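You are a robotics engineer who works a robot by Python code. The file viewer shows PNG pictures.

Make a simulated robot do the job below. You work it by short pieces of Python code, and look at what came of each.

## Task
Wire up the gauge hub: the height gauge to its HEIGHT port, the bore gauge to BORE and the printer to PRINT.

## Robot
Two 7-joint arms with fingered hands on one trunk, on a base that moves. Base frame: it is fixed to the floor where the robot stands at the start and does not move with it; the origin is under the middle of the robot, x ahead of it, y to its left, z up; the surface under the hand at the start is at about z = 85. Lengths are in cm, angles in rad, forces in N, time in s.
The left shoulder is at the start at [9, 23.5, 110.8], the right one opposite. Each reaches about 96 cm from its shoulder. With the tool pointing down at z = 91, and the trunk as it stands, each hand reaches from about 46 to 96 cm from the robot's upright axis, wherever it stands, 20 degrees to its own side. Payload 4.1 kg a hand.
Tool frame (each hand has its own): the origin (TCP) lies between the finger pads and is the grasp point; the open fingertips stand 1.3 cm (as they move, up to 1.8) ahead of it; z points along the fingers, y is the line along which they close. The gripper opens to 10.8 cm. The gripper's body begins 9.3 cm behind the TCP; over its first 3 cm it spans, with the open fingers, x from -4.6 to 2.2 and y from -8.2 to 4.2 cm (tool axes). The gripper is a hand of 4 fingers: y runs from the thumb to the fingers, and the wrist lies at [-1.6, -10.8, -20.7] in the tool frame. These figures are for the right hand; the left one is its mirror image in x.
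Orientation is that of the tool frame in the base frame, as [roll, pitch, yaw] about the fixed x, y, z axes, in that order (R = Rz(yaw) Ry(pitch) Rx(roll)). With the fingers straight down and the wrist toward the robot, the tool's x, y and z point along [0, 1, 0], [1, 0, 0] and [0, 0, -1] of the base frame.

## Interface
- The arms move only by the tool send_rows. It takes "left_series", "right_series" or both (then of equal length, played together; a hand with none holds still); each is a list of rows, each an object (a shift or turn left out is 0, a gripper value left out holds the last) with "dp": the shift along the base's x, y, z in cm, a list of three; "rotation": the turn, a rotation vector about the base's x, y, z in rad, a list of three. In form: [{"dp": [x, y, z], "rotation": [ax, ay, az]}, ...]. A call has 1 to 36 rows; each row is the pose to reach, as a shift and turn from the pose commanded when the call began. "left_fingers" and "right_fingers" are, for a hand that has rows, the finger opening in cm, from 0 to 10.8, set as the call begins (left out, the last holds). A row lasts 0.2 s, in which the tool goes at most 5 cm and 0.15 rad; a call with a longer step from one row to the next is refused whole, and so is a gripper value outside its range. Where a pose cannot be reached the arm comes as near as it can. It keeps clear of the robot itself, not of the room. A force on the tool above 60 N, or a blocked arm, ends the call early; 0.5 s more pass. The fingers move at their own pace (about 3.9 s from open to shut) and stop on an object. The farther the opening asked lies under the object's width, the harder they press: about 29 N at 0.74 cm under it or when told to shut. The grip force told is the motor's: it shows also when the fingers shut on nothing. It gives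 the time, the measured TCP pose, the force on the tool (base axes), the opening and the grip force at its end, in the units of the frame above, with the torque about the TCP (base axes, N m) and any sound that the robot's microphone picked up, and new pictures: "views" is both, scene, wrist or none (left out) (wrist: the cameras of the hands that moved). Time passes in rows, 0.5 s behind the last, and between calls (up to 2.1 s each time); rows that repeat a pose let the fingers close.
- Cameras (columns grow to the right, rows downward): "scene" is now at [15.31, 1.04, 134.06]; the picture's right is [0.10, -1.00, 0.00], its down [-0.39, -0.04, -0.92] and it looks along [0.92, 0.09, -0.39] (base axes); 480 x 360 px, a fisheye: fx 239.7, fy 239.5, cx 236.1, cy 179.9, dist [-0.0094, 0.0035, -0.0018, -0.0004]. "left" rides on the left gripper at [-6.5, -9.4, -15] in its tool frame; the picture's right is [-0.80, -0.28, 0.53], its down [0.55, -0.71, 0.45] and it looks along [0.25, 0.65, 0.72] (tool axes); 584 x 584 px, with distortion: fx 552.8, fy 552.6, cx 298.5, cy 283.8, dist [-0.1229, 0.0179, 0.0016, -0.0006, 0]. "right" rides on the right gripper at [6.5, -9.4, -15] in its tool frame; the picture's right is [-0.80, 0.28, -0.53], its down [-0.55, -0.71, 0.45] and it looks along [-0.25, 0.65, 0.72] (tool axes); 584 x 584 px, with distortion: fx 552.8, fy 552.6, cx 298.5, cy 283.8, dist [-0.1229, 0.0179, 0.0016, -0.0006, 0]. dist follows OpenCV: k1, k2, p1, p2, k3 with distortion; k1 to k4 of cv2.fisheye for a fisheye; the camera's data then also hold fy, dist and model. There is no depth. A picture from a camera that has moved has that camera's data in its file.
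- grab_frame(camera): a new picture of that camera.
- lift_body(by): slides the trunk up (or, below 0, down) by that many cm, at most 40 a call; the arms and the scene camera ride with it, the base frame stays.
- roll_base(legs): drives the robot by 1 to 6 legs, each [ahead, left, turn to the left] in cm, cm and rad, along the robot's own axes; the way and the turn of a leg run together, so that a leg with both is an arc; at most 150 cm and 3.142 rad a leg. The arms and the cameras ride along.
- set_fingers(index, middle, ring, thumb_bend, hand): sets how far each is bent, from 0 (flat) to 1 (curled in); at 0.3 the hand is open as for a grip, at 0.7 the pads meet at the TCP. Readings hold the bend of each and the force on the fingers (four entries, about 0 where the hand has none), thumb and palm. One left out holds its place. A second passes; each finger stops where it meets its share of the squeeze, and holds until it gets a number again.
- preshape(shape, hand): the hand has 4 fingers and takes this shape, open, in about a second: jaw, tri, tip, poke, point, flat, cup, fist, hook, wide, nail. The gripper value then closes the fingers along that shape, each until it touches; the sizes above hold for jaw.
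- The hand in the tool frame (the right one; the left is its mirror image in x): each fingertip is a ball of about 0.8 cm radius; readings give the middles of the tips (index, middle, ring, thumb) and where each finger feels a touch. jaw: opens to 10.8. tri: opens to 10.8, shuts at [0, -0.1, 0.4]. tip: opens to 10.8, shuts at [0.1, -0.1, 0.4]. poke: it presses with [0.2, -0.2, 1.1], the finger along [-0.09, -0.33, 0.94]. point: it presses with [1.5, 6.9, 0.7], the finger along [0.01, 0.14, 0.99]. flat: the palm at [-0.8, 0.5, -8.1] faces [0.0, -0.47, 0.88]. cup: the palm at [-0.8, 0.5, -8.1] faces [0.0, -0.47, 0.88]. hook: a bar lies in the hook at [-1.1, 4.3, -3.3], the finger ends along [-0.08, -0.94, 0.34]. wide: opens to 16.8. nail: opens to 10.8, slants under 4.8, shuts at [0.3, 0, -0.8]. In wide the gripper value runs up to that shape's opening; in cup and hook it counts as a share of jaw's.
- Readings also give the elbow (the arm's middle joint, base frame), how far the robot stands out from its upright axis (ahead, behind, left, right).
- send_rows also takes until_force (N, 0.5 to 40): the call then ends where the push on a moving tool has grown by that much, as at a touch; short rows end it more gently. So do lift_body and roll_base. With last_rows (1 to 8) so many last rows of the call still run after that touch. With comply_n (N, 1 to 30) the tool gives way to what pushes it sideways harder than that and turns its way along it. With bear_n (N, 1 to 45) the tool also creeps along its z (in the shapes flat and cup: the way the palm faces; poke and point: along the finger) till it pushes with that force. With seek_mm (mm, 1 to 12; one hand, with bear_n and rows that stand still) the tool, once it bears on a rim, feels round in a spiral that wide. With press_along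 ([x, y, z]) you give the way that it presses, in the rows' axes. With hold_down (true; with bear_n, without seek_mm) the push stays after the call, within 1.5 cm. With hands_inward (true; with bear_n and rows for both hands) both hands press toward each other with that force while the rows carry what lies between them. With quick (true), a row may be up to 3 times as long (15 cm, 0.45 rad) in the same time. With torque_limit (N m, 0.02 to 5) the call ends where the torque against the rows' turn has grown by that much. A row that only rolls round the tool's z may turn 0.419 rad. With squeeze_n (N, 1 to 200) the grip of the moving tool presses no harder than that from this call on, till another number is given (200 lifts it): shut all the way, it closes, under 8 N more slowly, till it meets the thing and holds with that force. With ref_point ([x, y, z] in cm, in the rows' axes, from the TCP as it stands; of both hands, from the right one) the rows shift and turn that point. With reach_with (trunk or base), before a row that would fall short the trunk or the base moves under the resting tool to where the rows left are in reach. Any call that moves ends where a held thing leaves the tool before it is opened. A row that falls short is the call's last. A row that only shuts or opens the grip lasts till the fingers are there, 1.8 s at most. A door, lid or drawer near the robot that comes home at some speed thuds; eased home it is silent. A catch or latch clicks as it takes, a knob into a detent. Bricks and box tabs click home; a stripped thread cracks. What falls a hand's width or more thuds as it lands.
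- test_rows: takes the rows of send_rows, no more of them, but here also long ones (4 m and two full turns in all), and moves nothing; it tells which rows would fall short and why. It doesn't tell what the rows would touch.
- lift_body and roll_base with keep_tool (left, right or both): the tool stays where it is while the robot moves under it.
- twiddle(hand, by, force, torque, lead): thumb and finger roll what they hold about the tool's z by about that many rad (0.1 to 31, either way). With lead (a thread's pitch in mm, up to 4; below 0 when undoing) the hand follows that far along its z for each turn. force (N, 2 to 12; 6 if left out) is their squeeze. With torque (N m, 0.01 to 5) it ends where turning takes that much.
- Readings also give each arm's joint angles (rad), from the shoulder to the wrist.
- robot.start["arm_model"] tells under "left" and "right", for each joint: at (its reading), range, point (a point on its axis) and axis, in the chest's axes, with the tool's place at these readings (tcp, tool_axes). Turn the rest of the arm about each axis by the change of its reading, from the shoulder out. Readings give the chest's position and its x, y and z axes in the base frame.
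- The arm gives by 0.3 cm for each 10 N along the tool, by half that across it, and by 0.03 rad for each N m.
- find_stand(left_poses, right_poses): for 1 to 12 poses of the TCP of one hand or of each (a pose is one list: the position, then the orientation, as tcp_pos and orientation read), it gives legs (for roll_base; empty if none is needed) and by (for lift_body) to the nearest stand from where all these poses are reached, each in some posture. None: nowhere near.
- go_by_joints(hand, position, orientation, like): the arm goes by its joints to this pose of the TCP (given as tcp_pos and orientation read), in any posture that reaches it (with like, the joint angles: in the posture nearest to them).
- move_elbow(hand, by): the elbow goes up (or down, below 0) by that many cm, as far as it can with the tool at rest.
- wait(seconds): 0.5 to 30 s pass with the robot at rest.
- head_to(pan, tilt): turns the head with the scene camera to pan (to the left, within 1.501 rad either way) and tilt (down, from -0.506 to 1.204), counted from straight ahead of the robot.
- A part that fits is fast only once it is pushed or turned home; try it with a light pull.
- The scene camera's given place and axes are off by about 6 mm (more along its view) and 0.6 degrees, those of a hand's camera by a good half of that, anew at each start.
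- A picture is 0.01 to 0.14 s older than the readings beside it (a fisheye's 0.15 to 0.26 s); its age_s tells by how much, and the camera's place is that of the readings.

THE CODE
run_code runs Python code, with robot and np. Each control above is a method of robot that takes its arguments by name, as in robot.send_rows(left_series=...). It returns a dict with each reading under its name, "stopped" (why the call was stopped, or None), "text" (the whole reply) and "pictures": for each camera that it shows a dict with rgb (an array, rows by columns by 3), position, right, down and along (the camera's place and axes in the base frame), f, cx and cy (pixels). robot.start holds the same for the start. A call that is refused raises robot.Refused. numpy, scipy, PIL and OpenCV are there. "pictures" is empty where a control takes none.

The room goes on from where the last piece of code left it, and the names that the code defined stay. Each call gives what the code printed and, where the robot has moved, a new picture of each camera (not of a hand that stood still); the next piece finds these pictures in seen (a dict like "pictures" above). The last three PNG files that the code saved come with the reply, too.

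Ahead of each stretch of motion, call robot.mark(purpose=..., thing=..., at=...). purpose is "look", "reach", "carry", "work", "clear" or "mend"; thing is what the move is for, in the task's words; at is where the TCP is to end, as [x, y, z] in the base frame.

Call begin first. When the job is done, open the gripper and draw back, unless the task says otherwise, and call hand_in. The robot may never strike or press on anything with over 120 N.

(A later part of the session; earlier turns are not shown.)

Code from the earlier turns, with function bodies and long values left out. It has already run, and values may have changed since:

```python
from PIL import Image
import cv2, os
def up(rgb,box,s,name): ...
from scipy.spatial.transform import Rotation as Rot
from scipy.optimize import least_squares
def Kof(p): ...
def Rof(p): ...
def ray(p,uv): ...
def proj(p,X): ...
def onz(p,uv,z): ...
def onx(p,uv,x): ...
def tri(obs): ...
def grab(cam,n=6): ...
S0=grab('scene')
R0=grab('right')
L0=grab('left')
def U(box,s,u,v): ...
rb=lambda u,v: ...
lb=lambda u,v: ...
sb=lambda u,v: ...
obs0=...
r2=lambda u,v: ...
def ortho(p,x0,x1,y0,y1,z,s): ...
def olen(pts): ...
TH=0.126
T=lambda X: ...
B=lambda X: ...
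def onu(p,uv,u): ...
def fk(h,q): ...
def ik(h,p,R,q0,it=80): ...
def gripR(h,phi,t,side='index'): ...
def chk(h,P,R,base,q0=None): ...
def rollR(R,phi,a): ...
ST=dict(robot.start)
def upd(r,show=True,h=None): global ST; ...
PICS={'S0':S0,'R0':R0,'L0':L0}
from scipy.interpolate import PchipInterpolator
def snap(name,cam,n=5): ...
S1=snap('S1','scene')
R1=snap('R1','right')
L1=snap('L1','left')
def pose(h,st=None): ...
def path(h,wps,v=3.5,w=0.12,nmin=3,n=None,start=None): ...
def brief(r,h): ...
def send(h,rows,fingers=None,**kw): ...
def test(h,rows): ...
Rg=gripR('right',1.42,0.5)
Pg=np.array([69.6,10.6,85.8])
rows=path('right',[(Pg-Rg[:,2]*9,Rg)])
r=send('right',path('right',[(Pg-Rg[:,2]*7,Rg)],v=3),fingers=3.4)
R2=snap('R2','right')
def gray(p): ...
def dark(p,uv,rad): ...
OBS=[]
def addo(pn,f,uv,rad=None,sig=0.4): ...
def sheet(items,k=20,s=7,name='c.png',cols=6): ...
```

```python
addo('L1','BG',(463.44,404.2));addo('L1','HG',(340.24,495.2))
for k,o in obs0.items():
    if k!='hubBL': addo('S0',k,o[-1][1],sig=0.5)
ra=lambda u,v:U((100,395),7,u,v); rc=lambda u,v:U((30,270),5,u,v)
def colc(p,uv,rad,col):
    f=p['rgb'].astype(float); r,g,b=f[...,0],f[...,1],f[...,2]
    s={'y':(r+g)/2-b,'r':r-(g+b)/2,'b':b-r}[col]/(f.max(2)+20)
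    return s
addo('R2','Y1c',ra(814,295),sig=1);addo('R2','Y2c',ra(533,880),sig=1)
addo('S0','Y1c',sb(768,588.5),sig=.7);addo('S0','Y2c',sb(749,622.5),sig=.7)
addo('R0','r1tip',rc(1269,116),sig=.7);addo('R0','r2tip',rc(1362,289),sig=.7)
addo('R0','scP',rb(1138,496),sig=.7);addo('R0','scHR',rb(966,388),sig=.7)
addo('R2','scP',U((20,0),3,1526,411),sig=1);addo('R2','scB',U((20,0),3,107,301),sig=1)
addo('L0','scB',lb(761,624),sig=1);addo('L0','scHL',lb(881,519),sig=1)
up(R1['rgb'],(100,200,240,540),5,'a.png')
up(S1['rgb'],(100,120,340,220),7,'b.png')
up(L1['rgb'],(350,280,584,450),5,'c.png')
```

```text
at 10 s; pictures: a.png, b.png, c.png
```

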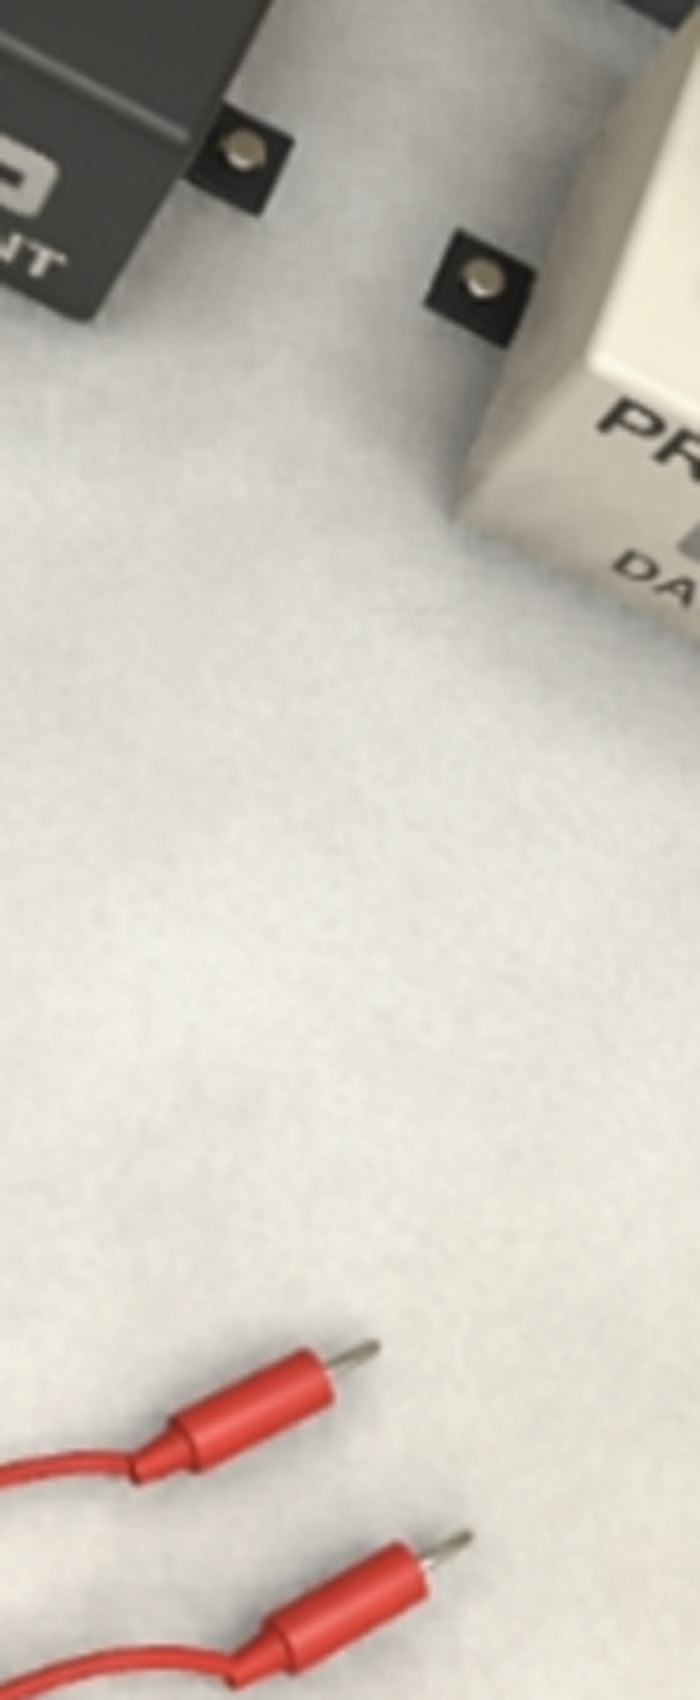

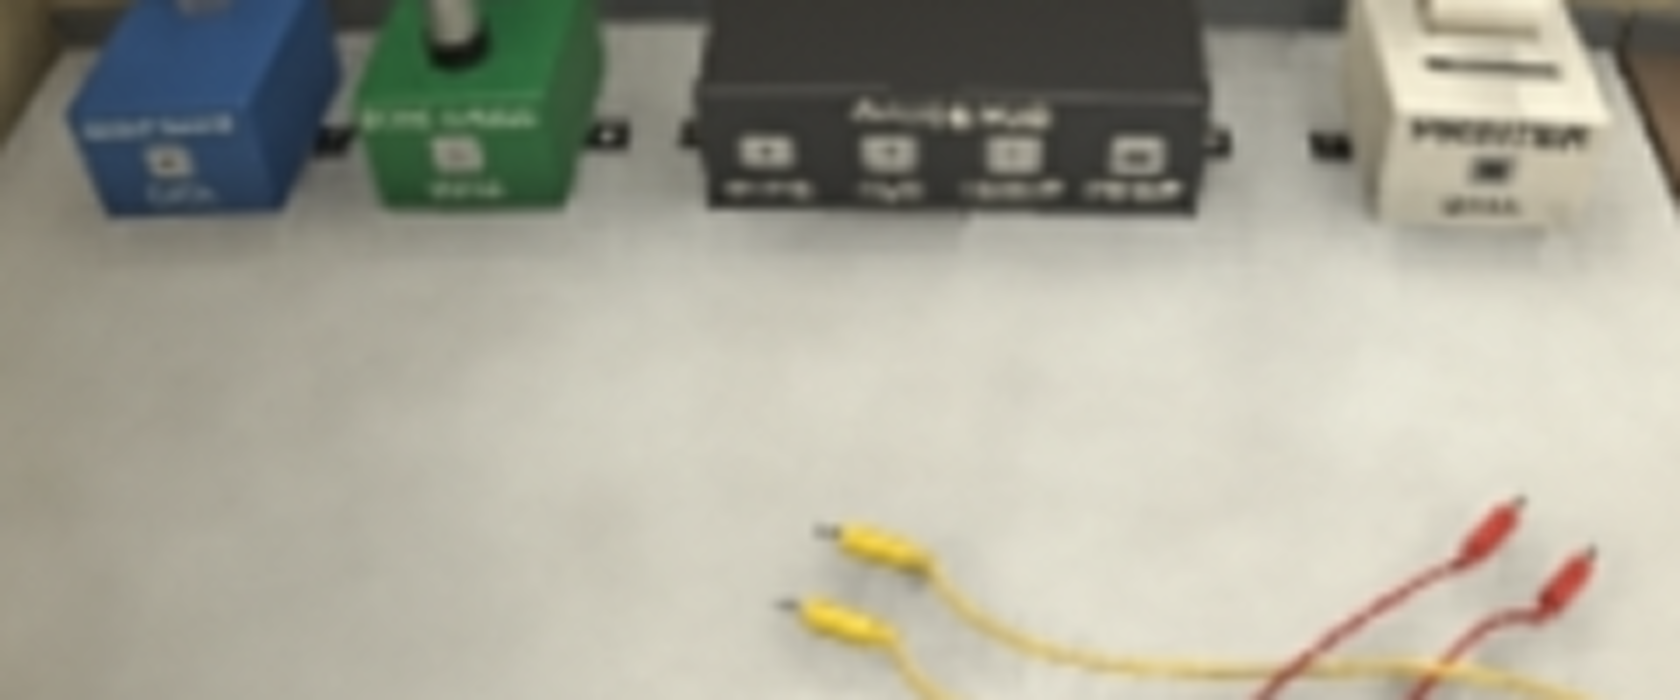

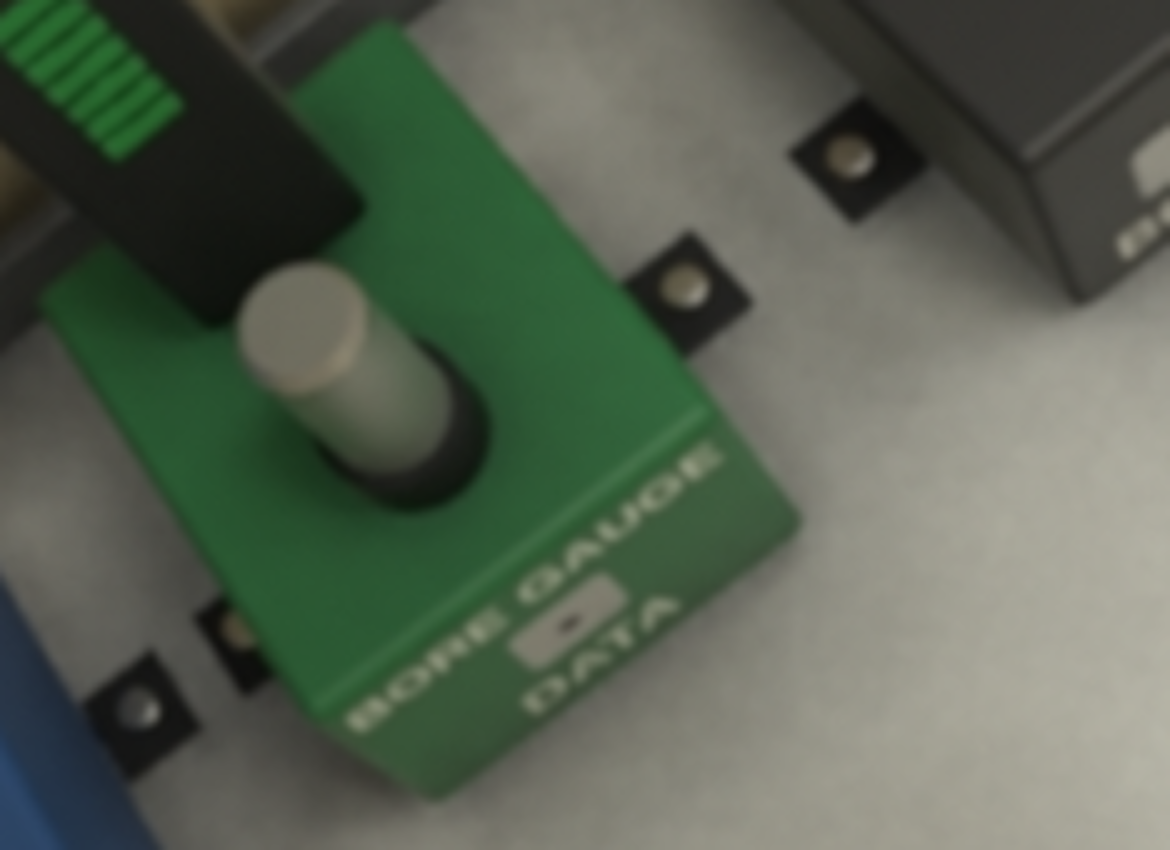

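```python
f_=lambda u,v:U((100,200),5,u,v)
addo('R1','scHR',f_(243,150),sig=.7);addo('R1','scP',f_(482,279),sig=.7);addo('R1','r1tip',f_(378,1346),sig=.7);addo('R1','r2tip',f_(470,1535),sig=.7)
f_=lambda u,v:U((100,120),7,u,v)
for k,uv in dict(HG=(168,161),BG=(458,154),BORE=(767,152),AUX=(889,153),HEIGHT=(1013,155),PRINT=(1137,157),PRN=(1490,168),Y1c=(871,543),Y2c=(834,618)).items(): addo('S1',k,f_(*uv),sig=.5)
f_=lambda u,v:U((350,280),5,u,v)
addo('L1','scB',f_(684,287),sig=.7);addo('L1','scHL',f_(850,156),sig=.7)
NOMP={'right':np.array([6.5,-9.4,-15.03]),'left':np.array([-6.5,-9.4,-15.03])}
def nomR(cam):
    Rs=[pose(cam,p['st'])[1].T@Rof(p) for p in PICS.values() if p['cam']==cam]
    return Rot.from_matrix(Rs).mean().as_matrix()
def basepose(p):
    R=Rot.from_matrix(Rof(p)).as_matrix(); t=np.array(p['position'],float)
    if p['cam']!='scene':
        tp,tR=pose(p['cam'],p['st']); t=(t+tp+tR@NOMP[p['cam']])/2; R=Rot.from_matrix([R,tR@nomR(p['cam'])]).mean().as_matrix()
    return t,R
def withpose(p,t,R):
    q=dict(p);q['position']=t;q['right'],q['down'],q['along']=R.T; return q
rv=lambda v:cv2.Rodrigues(np.array(v,float))[0]
TOBS=[]   # (pic, tool point, uv, sig)
EXTRA=[]  # (feature, base xyz, sig)
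CAMS=['scene','right','left']; CAL={c:np.zeros(6) for c in CAMS}; PE={}; FE={}
PORTS=['HG','BG','BORE','AUX','HEIGHT','PRINT','PRN']
def BA(verbose=True):
    global FE,PE,CAL,TH2
    pn=sorted({o[0] for o in OBS}); fs=sorted({f for f in {o[1] for o in OBS} if sum(o[1]==f for o in OBS)>=2})
    bp={n:basepose(PICS[n]) for n in pn}; nR={c:nomR(c) for c in ('right','left')}
    X0=[tri([(PICS[o[0]],o[2]) for o in OBS if o[1]==f])[0] for f in fs]
    x0=np.r_[np.zeros(18+6*len(pn)),np.ravel(X0),TH]
    byp={n:[o for o in OBS if o[0]==n and o[1] in fs] for n in pn}
    def un(x):
        return {c:x[6*i:6*i+6] for i,c in enumerate(CAMS)},{n:x[18+6*i:24+6*i] for i,n in enumerate(pn)},{f:x[18+6*len(pn)+3*i:21+6*len(pn)+3*i] for i,f in enumerate(fs)}
    def res(x,pr=False):
        C,E,F=un(x);o_=[]
        for c in CAMS: o_.append(C[c]/(np.array([.5,.5,.7,.008,.008,.008]) if c=='scene' else np.array([.25,.25,.35,.0045,.0045,.0045])))
        for n in pn:
            p=PICS[n];t,R=bp[n];c=C[p['cam']];e=E[n]
            o_.append(e/np.array([.07]*3+[.0015]*3))
            q=withpose(p,t+R@c[:3]+e[:3],rv(e[3:])@R@rv(c[3:]))
            if not byp[n]: continue
            d=proj(q,[F[o[1]] for o in byp[n]]).reshape(-1,2)-np.array([o[2] for o in byp[n]])
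            if pr: print(n,e.round(3),{o[1]:tuple(dd.round(1)) for o,dd in zip(byp[n],d) if np.abs(dd).max()>2*o[3]})
            o_.append((d/np.array([o[3] for o in byp[n]])[:,None]).ravel())
        for n,X,uv,s in TOBS:
            p=PICS[n];c=C[p['cam']];R=nR[p['cam']];q=withpose(p,NOMP[p['cam']]+R@c[:3],R@rv(c[3:]));o_.append((proj(q,X)-uv)/s)
            if pr: print('tool obs',n,proj(q,X)-uv)
        for f,X,s in EXTRA: o_.append((F[f]-X)/s)
        nn=np.array([np.cos(x[-1]),np.sin(x[-1]),0])
        H=[F[k] for k in ('BORE','AUX','HEIGHT','PRINT')]
        o_+= [(H[0]-2*H[1]+H[2])/.02,(H[1]-2*H[2]+H[3])/.02,[(H[0]-H[3])[2]/.02,(H[0]-H[3])@nn/.03]]
        for k in ('HG','BG','PRN'): o_.append([(F[k]-H[1])[2]/.1,(F[k]-H[1])@nn/.2])
        sc=[F[k][2] for k in fs if k.startswith('sc')]; o_.append((np.array(sc)-np.mean(sc))/.05)
        pl=[F[k][2] for k in ('Y1c','Y2c','r1tip','r2tip')]; o_.append((np.array(pl)-np.mean(pl))/.05)
        return np.concatenate(o_)
    s=least_squares(res,x0,x_scale='jac'); CAL,PE,FE=un(s.x); TH2=s.x[-1]
    sd=np.sqrt(np.diag(np.linalg.inv(s.jac.T@s.jac))); Cs,_,Fs=un(sd)
    if verbose:
        res(s.x,True); print('cost',2*s.cost,len(s.fun)-len(x0),'theta',TH2)
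        for c in CAMS: print(c,CAL[c].round(4),Cs[c].round(4))
        for f in fs: print(f,FE[f].round(2),'T',T(FE[f]).round(2),Fs[f].round(2))
def cal(n):
    p=PICS[n];t,R=basepose(p);c=CAL[p['cam']];e=PE.get(n,np.zeros(6))
    return withpose(p,t+R@c[:3]+e[:3],rv(e[3:])@R@rv(c[3:]))
def caltool(n):
    p=PICS[n];c=CAL[p['cam']];R=nomR(p['cam']);return withpose(p,NOMP[p['cam']]+R@c[:3],R@rv(c[3:]))
print('nominal tips',proj(caltool('R2'),R2['st']['right_fingertips']))
BA()
print('cal tips',proj(caltool('R2'),R2['st']['right_fingertips']))
def crop(p,box,s):
    x0,y0,x1,y1=box
    im=cv2.resize(np.ascontiguousarray(p['rgb'][y0:y1,x0:x1]),None,fx=s,fy=s,interpolation=cv2.INTER_CUBIC)
    return im,(lambda uv:tuple(int(round(a)) for a in (np.array(uv)-[x0,y0]+.5)*s-.5))
def drawtips(n,im,f):
    p=caltool(n)
    for X in PICS[n]['st'][p['cam']+'_fingertips']:
        uv=proj(p,X); r_=abs(f(uv+[0.8*552/((X-p['position'])@p['along']),0])[0]-f(uv)[0]); cv2.circle(im,f(uv),r_,(0,255,0),1);cv2.circle(im,f(uv),2,(0,255,0),1)
for n,box,nm in (('R2',(220,280,400,540),'a.png'),('R0',(270,190,450,350),'b.png'),('L0',(150,190,330,350),'c.png')):
    im,f=crop(PICS[n],box,4);drawtips(n,im,f);Image.fromarray(im).save(nm)
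```

```text
nominal tips [[306.396 342.778]
 [418.726 365.239]
 [486.283 400.936]
 [269.766 469.812]]
L0 [ 0.    -0.013 -0.007 -0.     0.    -0.   ] {}
L1 [-0.006  0.007  0.004  0.     0.     0.   ] {}
R0 [-0.007  0.015 -0.001  0.001  0.     0.   ] {}
R1 [ 0.009  0.002  0.017 -0.    -0.001 -0.   ] {}
R2 [ 0.004 -0.002 -0.012  0.     0.    -0.   ] {}
S0 [ 0.013  0.003  0.006  0.    -0.     0.   ] {}
S1 [-0.013 -0.012 -0.006 -0.     0.    -0.   ] {}
cost 11.262805101733516 80 theta 0.12594234032124818
scene [ 0.398  0.235  0.49   0.004 -0.002 -0.   ] [0.316 0.354 0.293 0.004 0.004 0.003]
right [-0.039 -0.158 -0.071  0.002 -0.001  0.003] [0.182 0.189 0.232 0.003 0.003 0.002]
left [ 0.11   0.025 -0.066 -0.     0.002  0.002] [0.203 0.202 0.236 0.003 0.004 0.003]
AUX [90.18 13.37 89.2 ] T [91.14  1.94 89.2 ] [0.28 0.18 0.27]
BG [87.52 34.29 89.2 ] T [91.14 23.02 89.2 ] [0.28 0.2  0.28]
BORE [89.45 19.12 89.2 ] T [91.14  7.73 89.2 ] [0.28 0.18 0.27]
HEIGHT [90.91  7.62 89.2 ] T [91.14 -3.86 89.2 ] [0.29 0.19 0.27]
HG [85.51 50.19 89.19] T [91.14 39.05 89.19] [0.29 0.26 0.28]
PRINT [91.63  1.87 89.2 ] T [91.14 -9.66 89.2 ] [0.29 0.2  0.27]
PRN [ 93.79 -15.24  89.22] T [ 91.13 -26.91  89.22] [0.32 0.26 0.28]
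Y1c [69.96 10.43 85.8 ] T [70.71  1.56 85.8 ] [0.25 0.19 0.31]
Y2c [66.11 11.19 85.8 ] T [66.99  2.79 85.8 ] [0.23 0.19 0.31]
r1tip [ 76.41 -16.17  85.8 ] T [ 73.77 -25.64  85.8 ] [0.28 0.25 0.3 ]
r2tip [ 74.12 -19.25  85.79] T [ 71.11 -28.41  85.79] [0.28 0.26 0.3 ]
scB [94.28 28.89 85.75] T [97.17 16.81 85.75] [0.32 0.2  0.3 ]
scHL [94.87 24.37 85.76] T [97.18 12.25 85.76] [0.32 0.2  0.3 ]
scHR [98.14 -1.82 85.75] T [ 97.14 -14.14  85.75] [0.33 0.23 0.3 ]
scP [98.91 -7.86 85.76] T [ 97.13 -20.23  85.76] [0.34 0.25 0.3 ]
cal tips [[308.367 347.745]
 [420.593 371.248]
 [487.927 406.668]
 [272.431 475.026]]
at 10 s; pictures: a.png, b.png, c.png
```

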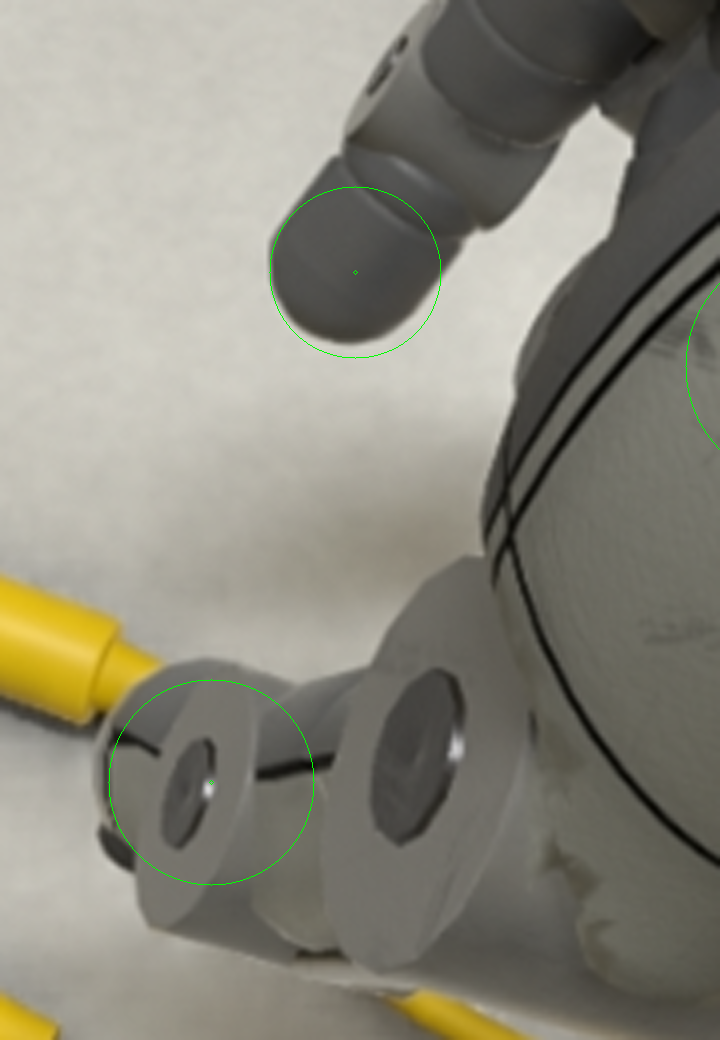

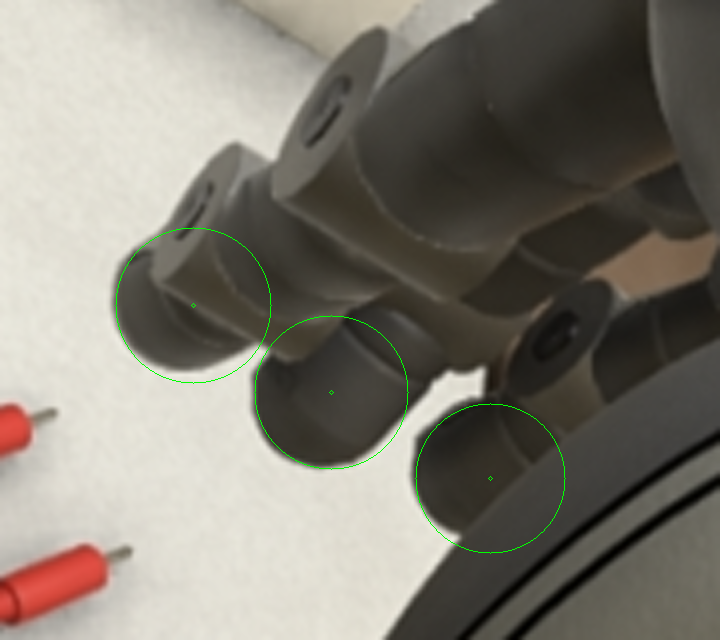

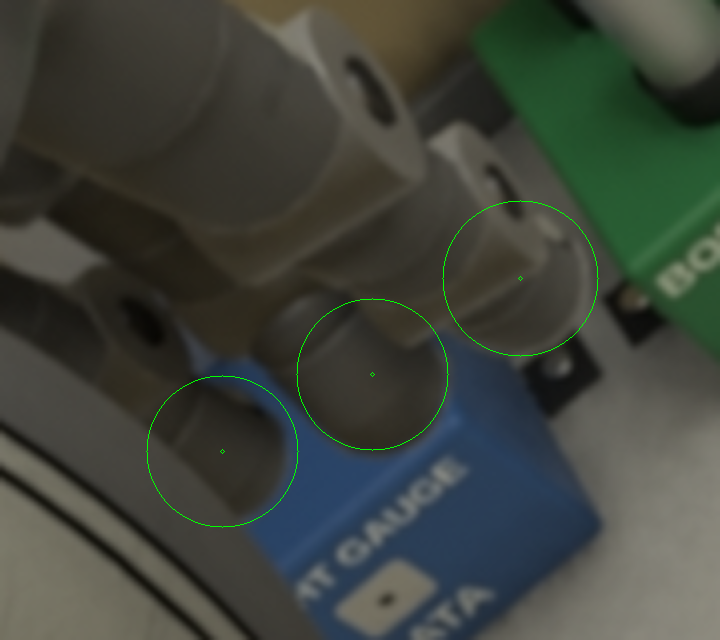

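```python
from scipy.ndimage import map_coordinates
from scipy.spatial import ConvexHull
TOBS[:]=[('R2',np.array(R2['st']['right_fingertips'][0]),U((220,280),4,348,265),2),('R0',np.array(R0['st']['right_fingertips'][1]),U((270,190),4,326,390),2),('L0',np.array(L0['st']['left_fingertips'][1]),U((150,190),4,372,377),2),('L0',np.array(L0['st']['left_fingertips'][0]),U((150,190),4,518,280),2)]
BA()
def chroma(p,col):
    f=p['rgb'].astype(float); r,g,b=f[...,0],f[...,1],f[...,2]
    return {'y':np.minimum(r,g)-b,'r':r-(g+b)/2,'b':b-r}[col]
def dirv(yaw,pit): return np.array([np.cos(yaw)*np.cos(pit),np.sin(yaw)*np.cos(pit),np.sin(pit)])
def circ(c,d,r,n=32):
    a=np.cross(d,[0.01,0.02,1.]);a/=np.linalg.norm(a);b=np.cross(d,a);t=np.arange(n)*2*np.pi/n
    return c+r*(np.outer(np.cos(t),a)+np.outer(np.sin(t),b))
GEO=dict(r=0.65,L=2.9,pin=1.3)
def hull2(p,X):
    uv=proj(p,X); return uv[ConvexHull(uv).vertices]
def bodypts(F,d,r,L): return np.r_[circ(F,d,r),circ(F-d*L,d,r)]
def edges(p,H,ch,srch=6,step=2.,minc=25):
    out=[];c=H.mean(0); Hc=np.r_[H,H[:1]]; s=np.r_[0,np.cumsum(np.linalg.norm(np.diff(Hc,axis=0),axis=1))]
    for x in np.arange(0,s[-1],step):
        i=np.searchsorted(s,x,'right')-1; e=(Hc[i+1]-Hc[i])/(s[i+1]-s[i]); q=Hc[i]+e*(x-s[i]); n=np.array([e[1],-e[0]]); n*=np.sign(n@(q-c))
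        t=np.arange(-srch,srch+.01,.25); v=map_coordinates(ch,[q[1]+t*n[1],q[0]+t*n[0]],order=1,mode='nearest')
        g=v[:-8]-v[8:]; j=g.argmax()
        if g[j]<minc or j in (0,len(g)-1) or v[j+8:].min()>0.45*v[:j+1].max(): continue
        w=np.clip(g-0.6*g[j],0,None)*(abs(np.arange(len(g))-j)<8); out.append(q+n*(w@t[4:-4])/w.sum())
    return np.array(out).reshape(-1,2)
def sdist(H,Q):
    e=ConvexHull(H).equations; return (Q@e[:,:2].T+e[:,2]).max(1)
def drawplug(p,F,d,im,f,E=None,g=None):
    g=g or GEO
    for X in (bodypts(F,d,g['r'],g['L']),bodypts(F+d*g['pin'],d,.175,g['pin'])):
        cv2.polylines(im,[np.array([f(u) for u in hull2(p,X)])],True,(0,0,255),1)
    if E is not None:
        for e in E: cv2.circle(im,f(e),2,(255,0,255),-1)
p=cal('R2');ch=chroma(p,'y');im,f=crop(p,(100,395,300,565),7)
zc=FE['Y1c'][2];YF={}
for k,tip in (('Y1c',ra(416,146)),('Y2c',ra(103,700))):
    x=np.r_[(FE[k]+dirv(1.4,0)*1.45)[:2],1.4,.65,2.9,1.3]
    for it in range(3):
        E=edges(p,hull2(p,bodypts(np.r_[x[:2],zc],dirv(x[2],0),x[3],x[4])),ch)
        def res(x):
            F=np.r_[x[:2],zc];d=dirv(x[2],0); return np.r_[sdist(hull2(p,bodypts(F,d,x[3],x[4])),E),2*(proj(p,F+d*x[5])-tip)]
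        x=least_squares(res,x,loss='soft_l1',f_scale=.4).x
    print(k,x);YF[k]=x;drawplug(p,np.r_[x[:2],zc],dirv(x[2],0),im,f,E,dict(r=x[3],L=x[4],pin=x[5]))
Image.fromarray(im).save('a.png')
```

```text
L0 [-0.003 -0.013 -0.009 -0.     0.    -0.   ] {}
L1 [-0.005  0.005  0.003  0.     0.     0.   ] {}
R0 [-0.011  0.015 -0.004  0.001  0.     0.   ] {}
R1 [ 0.01   0.002  0.017 -0.    -0.001 -0.   ] {}
R2 [ 0.01   0.001 -0.008  0.     0.    -0.   ] {}
S0 [ 0.014  0.003  0.008  0.    -0.     0.   ] {}
S1 [-0.015 -0.012 -0.008 -0.     0.    -0.   ] {}
tool obs R2 [0.278 0.645]
tool obs R0 [-0.061 -0.446]
tool obs L0 [-0.249 -0.215]
tool obs L0 [0.141 0.082]
cost 11.643005672165062 88 theta 0.12597423365132435
scene [ 0.433  0.253  0.439  0.004 -0.002 -0.   ] [0.297 0.345 0.258 0.004 0.004 0.003]
right [ 0.013 -0.118 -0.094  0.002 -0.001  0.003] [0.078 0.088 0.218 0.003 0.003 0.002]
left [ 0.112  0.005 -0.092 -0.001  0.002  0.002] [0.1   0.094 0.222 0.003 0.003 0.003]
AUX [90.18 13.32 89.18] T [91.13  1.89 89.18] [0.24 0.09 0.24]
BG [87.52 34.26 89.18] T [91.13 22.99 89.18] [0.24 0.13 0.25]
BORE [89.45 19.08 89.18] T [91.13  7.68 89.18] [0.24 0.1  0.24]
HEIGHT [90.9   7.57 89.18] T [91.13 -3.92 89.18] [0.24 0.09 0.24]
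HG [85.5  50.16 89.17] T [91.13 39.02 89.17] [0.25 0.2  0.25]
PRINT [91.63  1.81 89.18] T [91.13 -9.72 89.18] [0.25 0.1  0.24]
PRN [ 93.79 -15.32  89.2 ] T [ 91.13 -26.98  89.2 ] [0.27 0.15 0.25]
Y1c [69.93 10.37 85.79] T [70.68  1.5  85.79] [0.19 0.09 0.29]
Y2c [66.08 11.13 85.79] T [66.96  2.74 85.79] [0.18 0.09 0.29]
r1tip [ 76.39 -16.24  85.79] T [ 73.74 -25.71  85.79] [0.24 0.14 0.29]
r2tip [ 74.1  -19.33  85.79] T [ 71.08 -28.49  85.79] [0.23 0.15 0.29]
scB [94.28 28.85 85.73] T [97.15 16.77 85.73] [0.27 0.13 0.27]
scHL [94.86 24.32 85.74] T [97.17 12.21 85.74] [0.28 0.13 0.27]
scHR [98.15 -1.89 85.73] T [ 97.13 -14.21  85.73] [0.29 0.13 0.27]
scP [98.91 -7.93 85.74] T [ 97.13 -20.3   85.74] [0.29 0.15 0.27]
Y1c [70.193 11.72   1.375  0.568  2.963  1.387]
Y2c [66.357 12.475  1.374  0.574  2.733  1.397]
at 10 s; pictures: a.png
```

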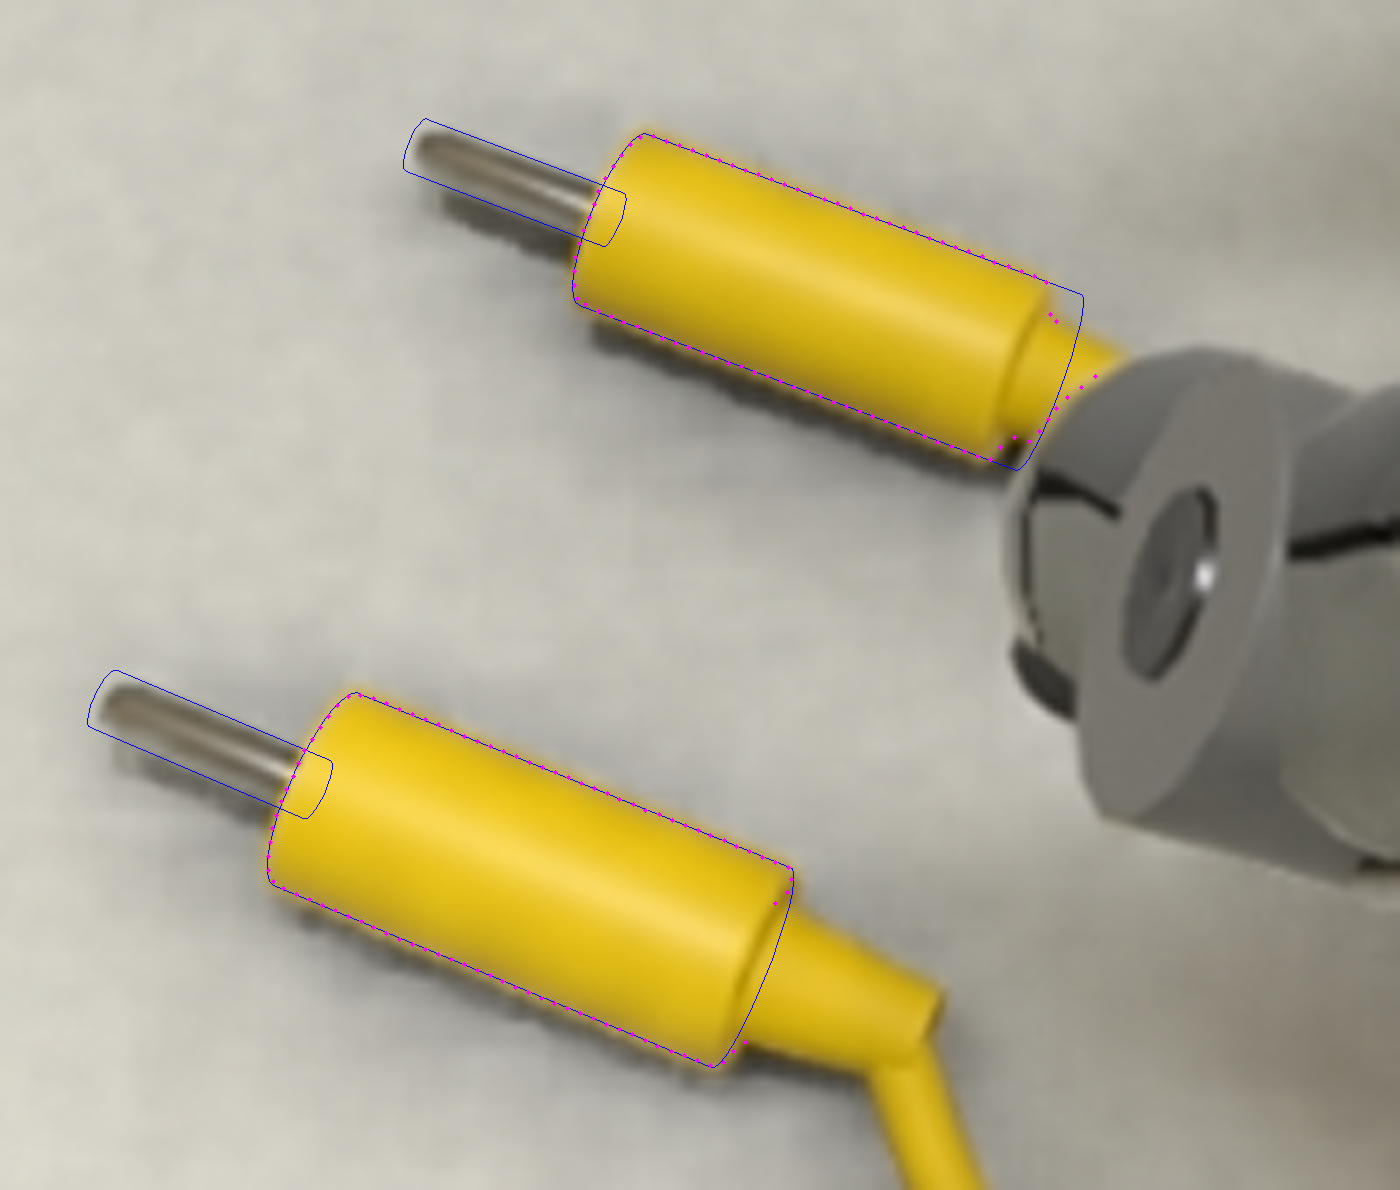

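```python
GEO=dict(r=0.575,L=2.75,pin=1.4)
PIN={'right':np.array([0,-0.13,0.35]),'left':np.array([0,-0.13,0.35])}
x=YF['Y1c']; yaw=x[2]; Rg=gripR('right',yaw,0.5); G=np.r_[x[:2],86.0]-dirv(yaw,0)*1.6
Pg=G-Rg@PIN['right']
robot.mark(purpose='reach',thing='yellow lead (height gauge), first plug',at=Pg.round(1).tolist())
r=send('right',path('right',[(Pg+[0,-0.6,2.8],Rg),(Pg+[0,0,0.5],Rg)],v=1.4),fingers=2.4)
R3=snap('R3','right')
r=send('right',[{'dp':[0,0,-0.1*(i+1)]} for i in range(12)],until_force=2.0)
print(r['text'][:300])
R4=snap('R4','right')
im,f=crop(R4,(120,280,400,540),4);drawtips('R4',im,f);drawplug(cal('R4'),np.r_[x[:2],zc],dirv(yaw,0),im,f);Image.fromarray(im).save('a.png')
```

```text
t 11.0 stopped: None | pos [70.01  9.8  86.85] T [70.69  0.92 86.85] F [0.0, 0.2, 0.2] M [0.0, 0.02, 0.03] w 2.1 gf 0.0
  ff [0.0, 0.0, 0.0, 0.0, 0.0, 0.1] bend [0.62, 0.93, 0.95, 0.62] tips [[0.0, 1.79, 0.32], [-0.97, -0.41, -5.15], [-2.74, -0.84, -5.98], [0.01, -1.92, 0.28]] 
  q [1.127, 0.497, -1.229, 1.967, -2.677, 1.405, -1.112] elbowT [ 55.9 -39.7 107.3]
   right joints allow a turn about the tool's z of : [5.061, -3.316]
t 12.8 stopped: stopped in row 7 (right hand): the force on the tool changed by as much as was asked; the commanded pose now lies on the row's line, as far along as the tool got | pos [70.06  9.94 86.37] T [70.75  1.06 86.37] F [-0.5, -0.3, 0.7] M [0.01, -0.02, -0.02] w 2.35 gf 0.0
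  ff [0.0, 0.1, 0.0, 0.0, 0.3, 0.0] bend [0.61, 0.93, 0.95, 0.61] tips [[-0.04, 1.83, 0.48], [-0.97, -0.41, -5.15], [-2.74, -0.84, -5.98], [-0.04, -2.01, 0.32]] 
  q [1.124, 0.496, -1.234, 1.963, -2.683, 1.4, -1.11] elbowT [ 56.  -39.9 107.2]
   right joints allow a turn about the tool's z of : [4.887, -3.316]
   stopped in row 7 (right hand) : the force on the tool changed by as much as was asked; the commanded pose now lies on the row's line, as far along as the tool got
time_s: 12.8
left_tcp_pos: [75.02, 34.04, 127.42]
left_orientation: [-3.141, 0.001, 1.571]
left_contact_force: [0.9, -0.5, 0.1]
left_moment: [-0.01, 0.02, -0.01]
left_grip_width: 10.79
left_grasp_force: 0.1
left_shape: jaw
left_bend: [0.3, 0.3, 0.3, 0.3]
left_finger forces: [0.0, 0.0, 0.0, 0.0, 0.1,
at 13 s; pictures: scene, right, a.png
```

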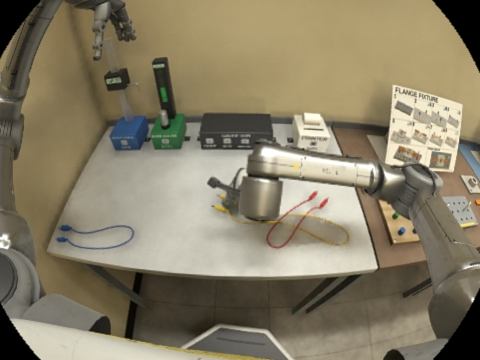

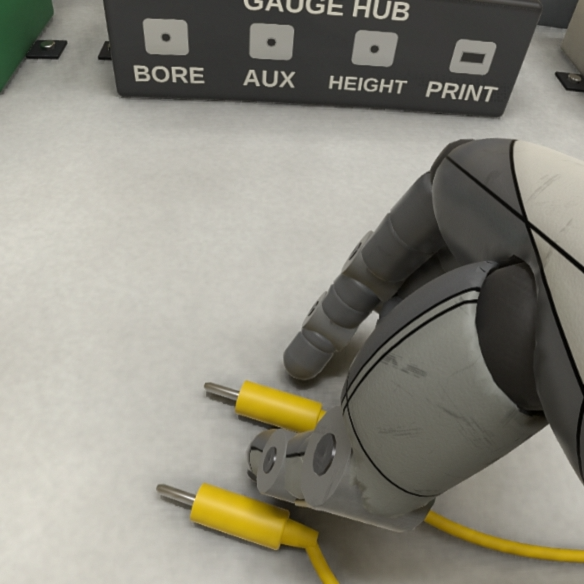

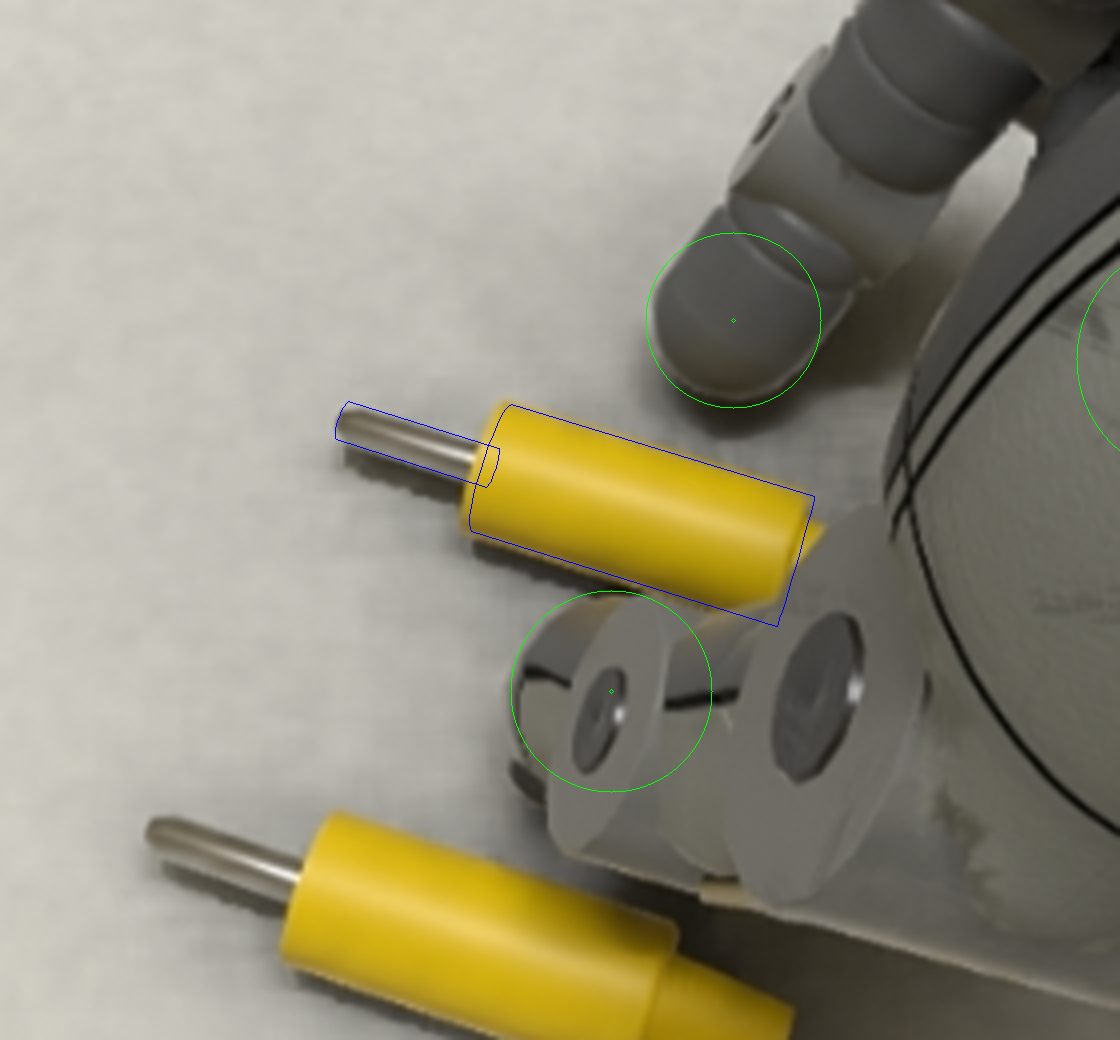

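```python
robot.mark(purpose='reach',thing='yellow lead (height gauge), first plug',at=Pg.round(1).tolist())
r=send('right',[{'dp':[0,0,0]}]*3,bear_n=2.5,press_along=[0,0,-1])
r=send('right',[{'dp':[0,0,0]}]*3,fingers=0)
R5=snap('R5','right')
im,f=crop(R5,(120,280,400,540),4);drawtips('R5',im,f);drawplug(cal('R5'),np.r_[x[:2],zc],dirv(yaw,0),im,f);Image.fromarray(im).save('a.png')
```

```text
t 13.8 stopped: None | pos [69.93  9.79 86.44] T [70.61  0.92 86.44] F [0.4, 0.3, 4.3] M [0.01, 0.1, 0.01] w 2.4 gf 0.0
  ff [0.0, 0.0, 0.0, 0.0, 4.5, 0.0] bend [0.61, 0.93, 0.95, 0.61] tips [[-0.04, 1.83, 0.48], [-0.97, -0.41, -5.15], [-2.72, -0.76, -6.02], [-0.04, -2.01, 0.32]] 
  q [1.122, 0.497, -1.234, 1.963, -2.683, 1.396, -1.11] elbowT [ 55.9 -40.1 107.1]
   left_mean force : [-0.01, 0.09, -0.2]
   right_mean force : [0.07, 0.22, 2.75]
   right_touch : [None, None, None, [-0.66, -2.13, 1.27]]
   right joints allow a turn about the tool's z of : [4.887, -3.316]
t 15.9 stopped: None | pos [69.91  9.83 86.86] T [70.59  0.97 86.86] F [-0.9, -0.4, 9.1] M [0.0, 0.02, 0.01] w 0.5 gf 13.3
  ff [0.0, 0.0, 0.0, 0.0, 0.1, 0.0] bend [0.71, 0.99, 1.0, 0.68] tips [[0.19, 0.4, 0.25], [-0.92, -0.34, -6.15], [-2.72, -0.65, -6.85], [0.18, -0.59, 0.05]] 
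  q [1.124, 0.497, -1.232, 1.967, -2.683, 1.4, -1.108] elbowT [ 55.8 -40.  107.5]
   left_mean force : [0.14, 0.05, -0.14]
   right_mean force : [-0.74, -0.19, 6.24]
   right joints allow a turn about the tool's z of : [4.887, -3.316]
at 16 s; pictures: scene, right, a.png
```

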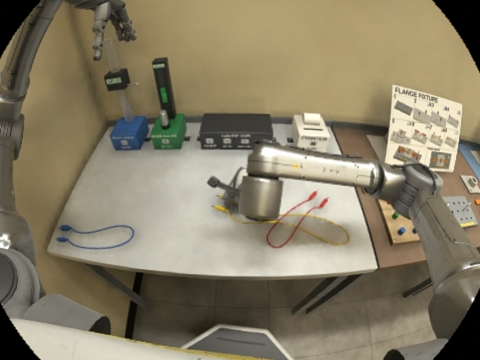

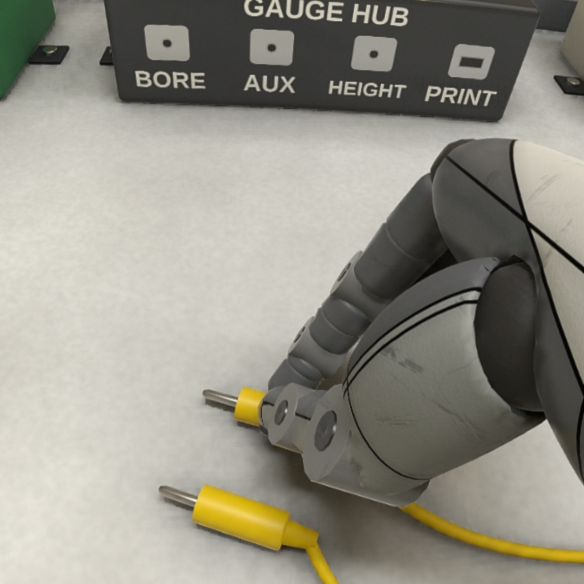

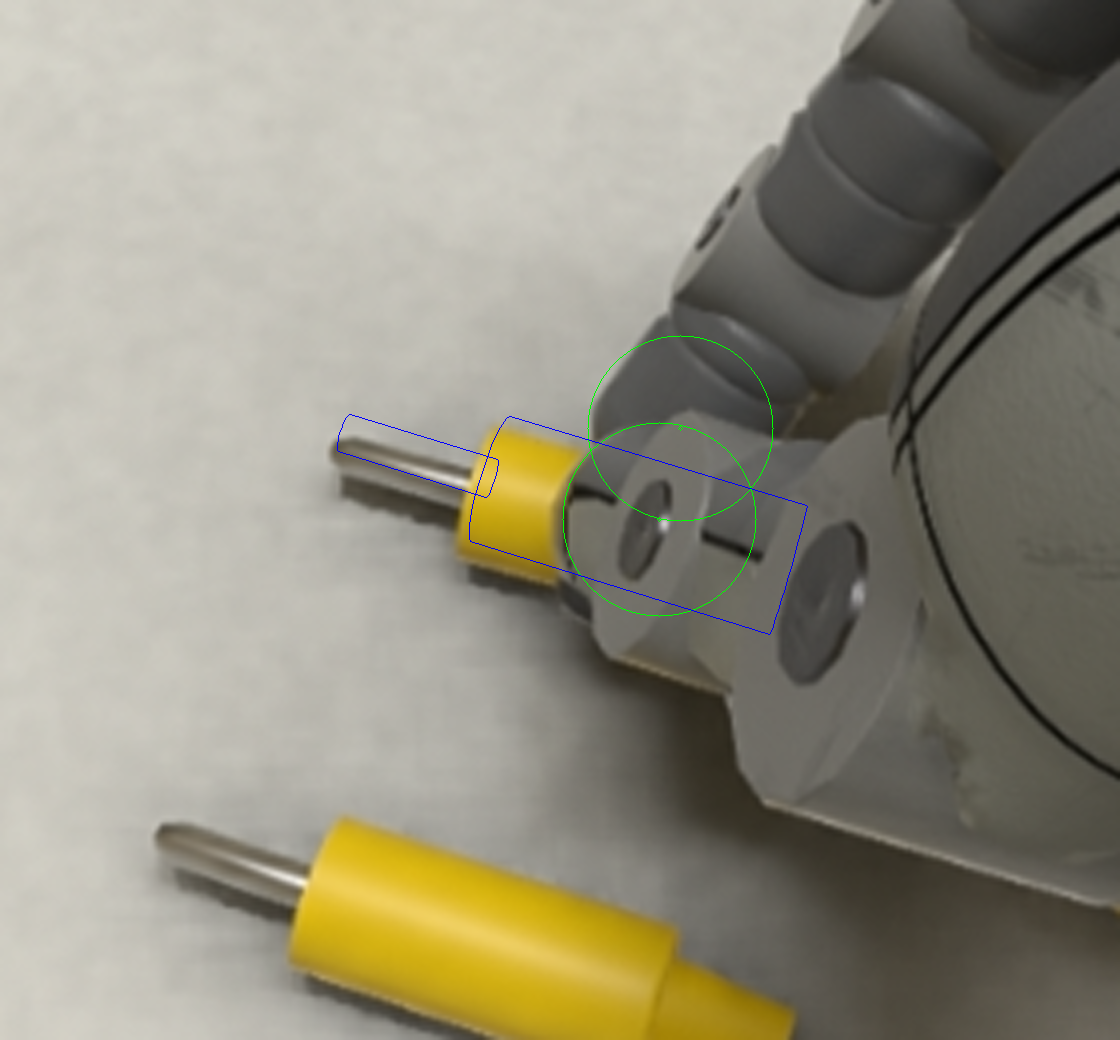

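```python
S5=snap('S5','scene')
up(S5['rgb'],(195,165,275,225),12,'a.png')
g=lambda a:np.clip((a/255.)**0.55*255,0,255).astype(np.uint8)
up(np.hstack([g(R4['rgb'])[300:520,190:370],g(R5['rgb'])[300:520,190:370]]),(0,0,360,220),4.5,'b.png')
print(r['text'])
```

```text
time_s: 15.9
left_tcp_pos: [74.96, 34.04, 127.45]
left_orientation: [-3.141, 0.001, 1.571]
left_contact_force: [0.0, -0.9, 0.3]
left_mean force: [0.14, 0.05, -0.14]
left_moment: [0.01, 0.0, 0.01]
left_grip_width: 10.79
left_grasp_force: 0.1
left_shape: jaw
left_bend: [0.3, 0.3, 0.3, 0.3]
left_finger forces: [0.0, 0.0, 0.0, 0.0, 0.0, 0.0]
left_fingertips: [[-0.91, 6.12, 0.44], [1.01, 6.21, 0.42], [2.75, 6.15, -0.01], [0.72, -6.1, 0.13]]
left_joint angles: [1.154, 1.155, -0.22, 2.049, 1.326, -1.997, 0.888]
left_elbow: [50.35, 53.13, 122.16]
right_tcp_pos: [69.91, 9.83, 86.86]
right_orientation: [-3.138, -0.502, 1.374]
right_contact_force: [-0.9, -0.4, 9.1]
right_mean force: [-0.74, -0.19, 6.24]
right_moment: [0.0, 0.02, 0.01]
right_grip_width: 0.5
right_grasp_force: 13.3
right_shape: tip
right_bend: [0.71, 0.99, 1.0, 0.68]
right_finger forces: [0.0, 0.0, 0.0, 0.0, 0.1, 0.0]
right_fingertips: [[0.19, 0.4, 0.25], [-0.92, -0.34, -6.15], [-2.72, -0.65, -6.85], [0.18, -0.59, 0.05]]
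right_joint angles: [1.124, 0.497, -1.232, 1.967, -2.683, 1.4, -1.108]
right_elbow: [60.41, -32.64, 107.48]
right joints allow a turn about the tool's z of: [4.887, -3.316]
trunk travel left (down, up): [-70.3, 23.7]
robot x, y, heading: [16.72, -0.02, -0.005]
stands out: [66.5, 28.9, 61.6, 38.2]
chest position: [17.04, 0.03, 119.61]
chest axes: [[1.0, 0.0014, -0.0032], [-0.0014, 1.0, -0.0012], [0.0032, 0.0012, 1.0]]
head pan, tilt: [0.15, 0.85]
at 16 s; pictures: a.png, b.png
```

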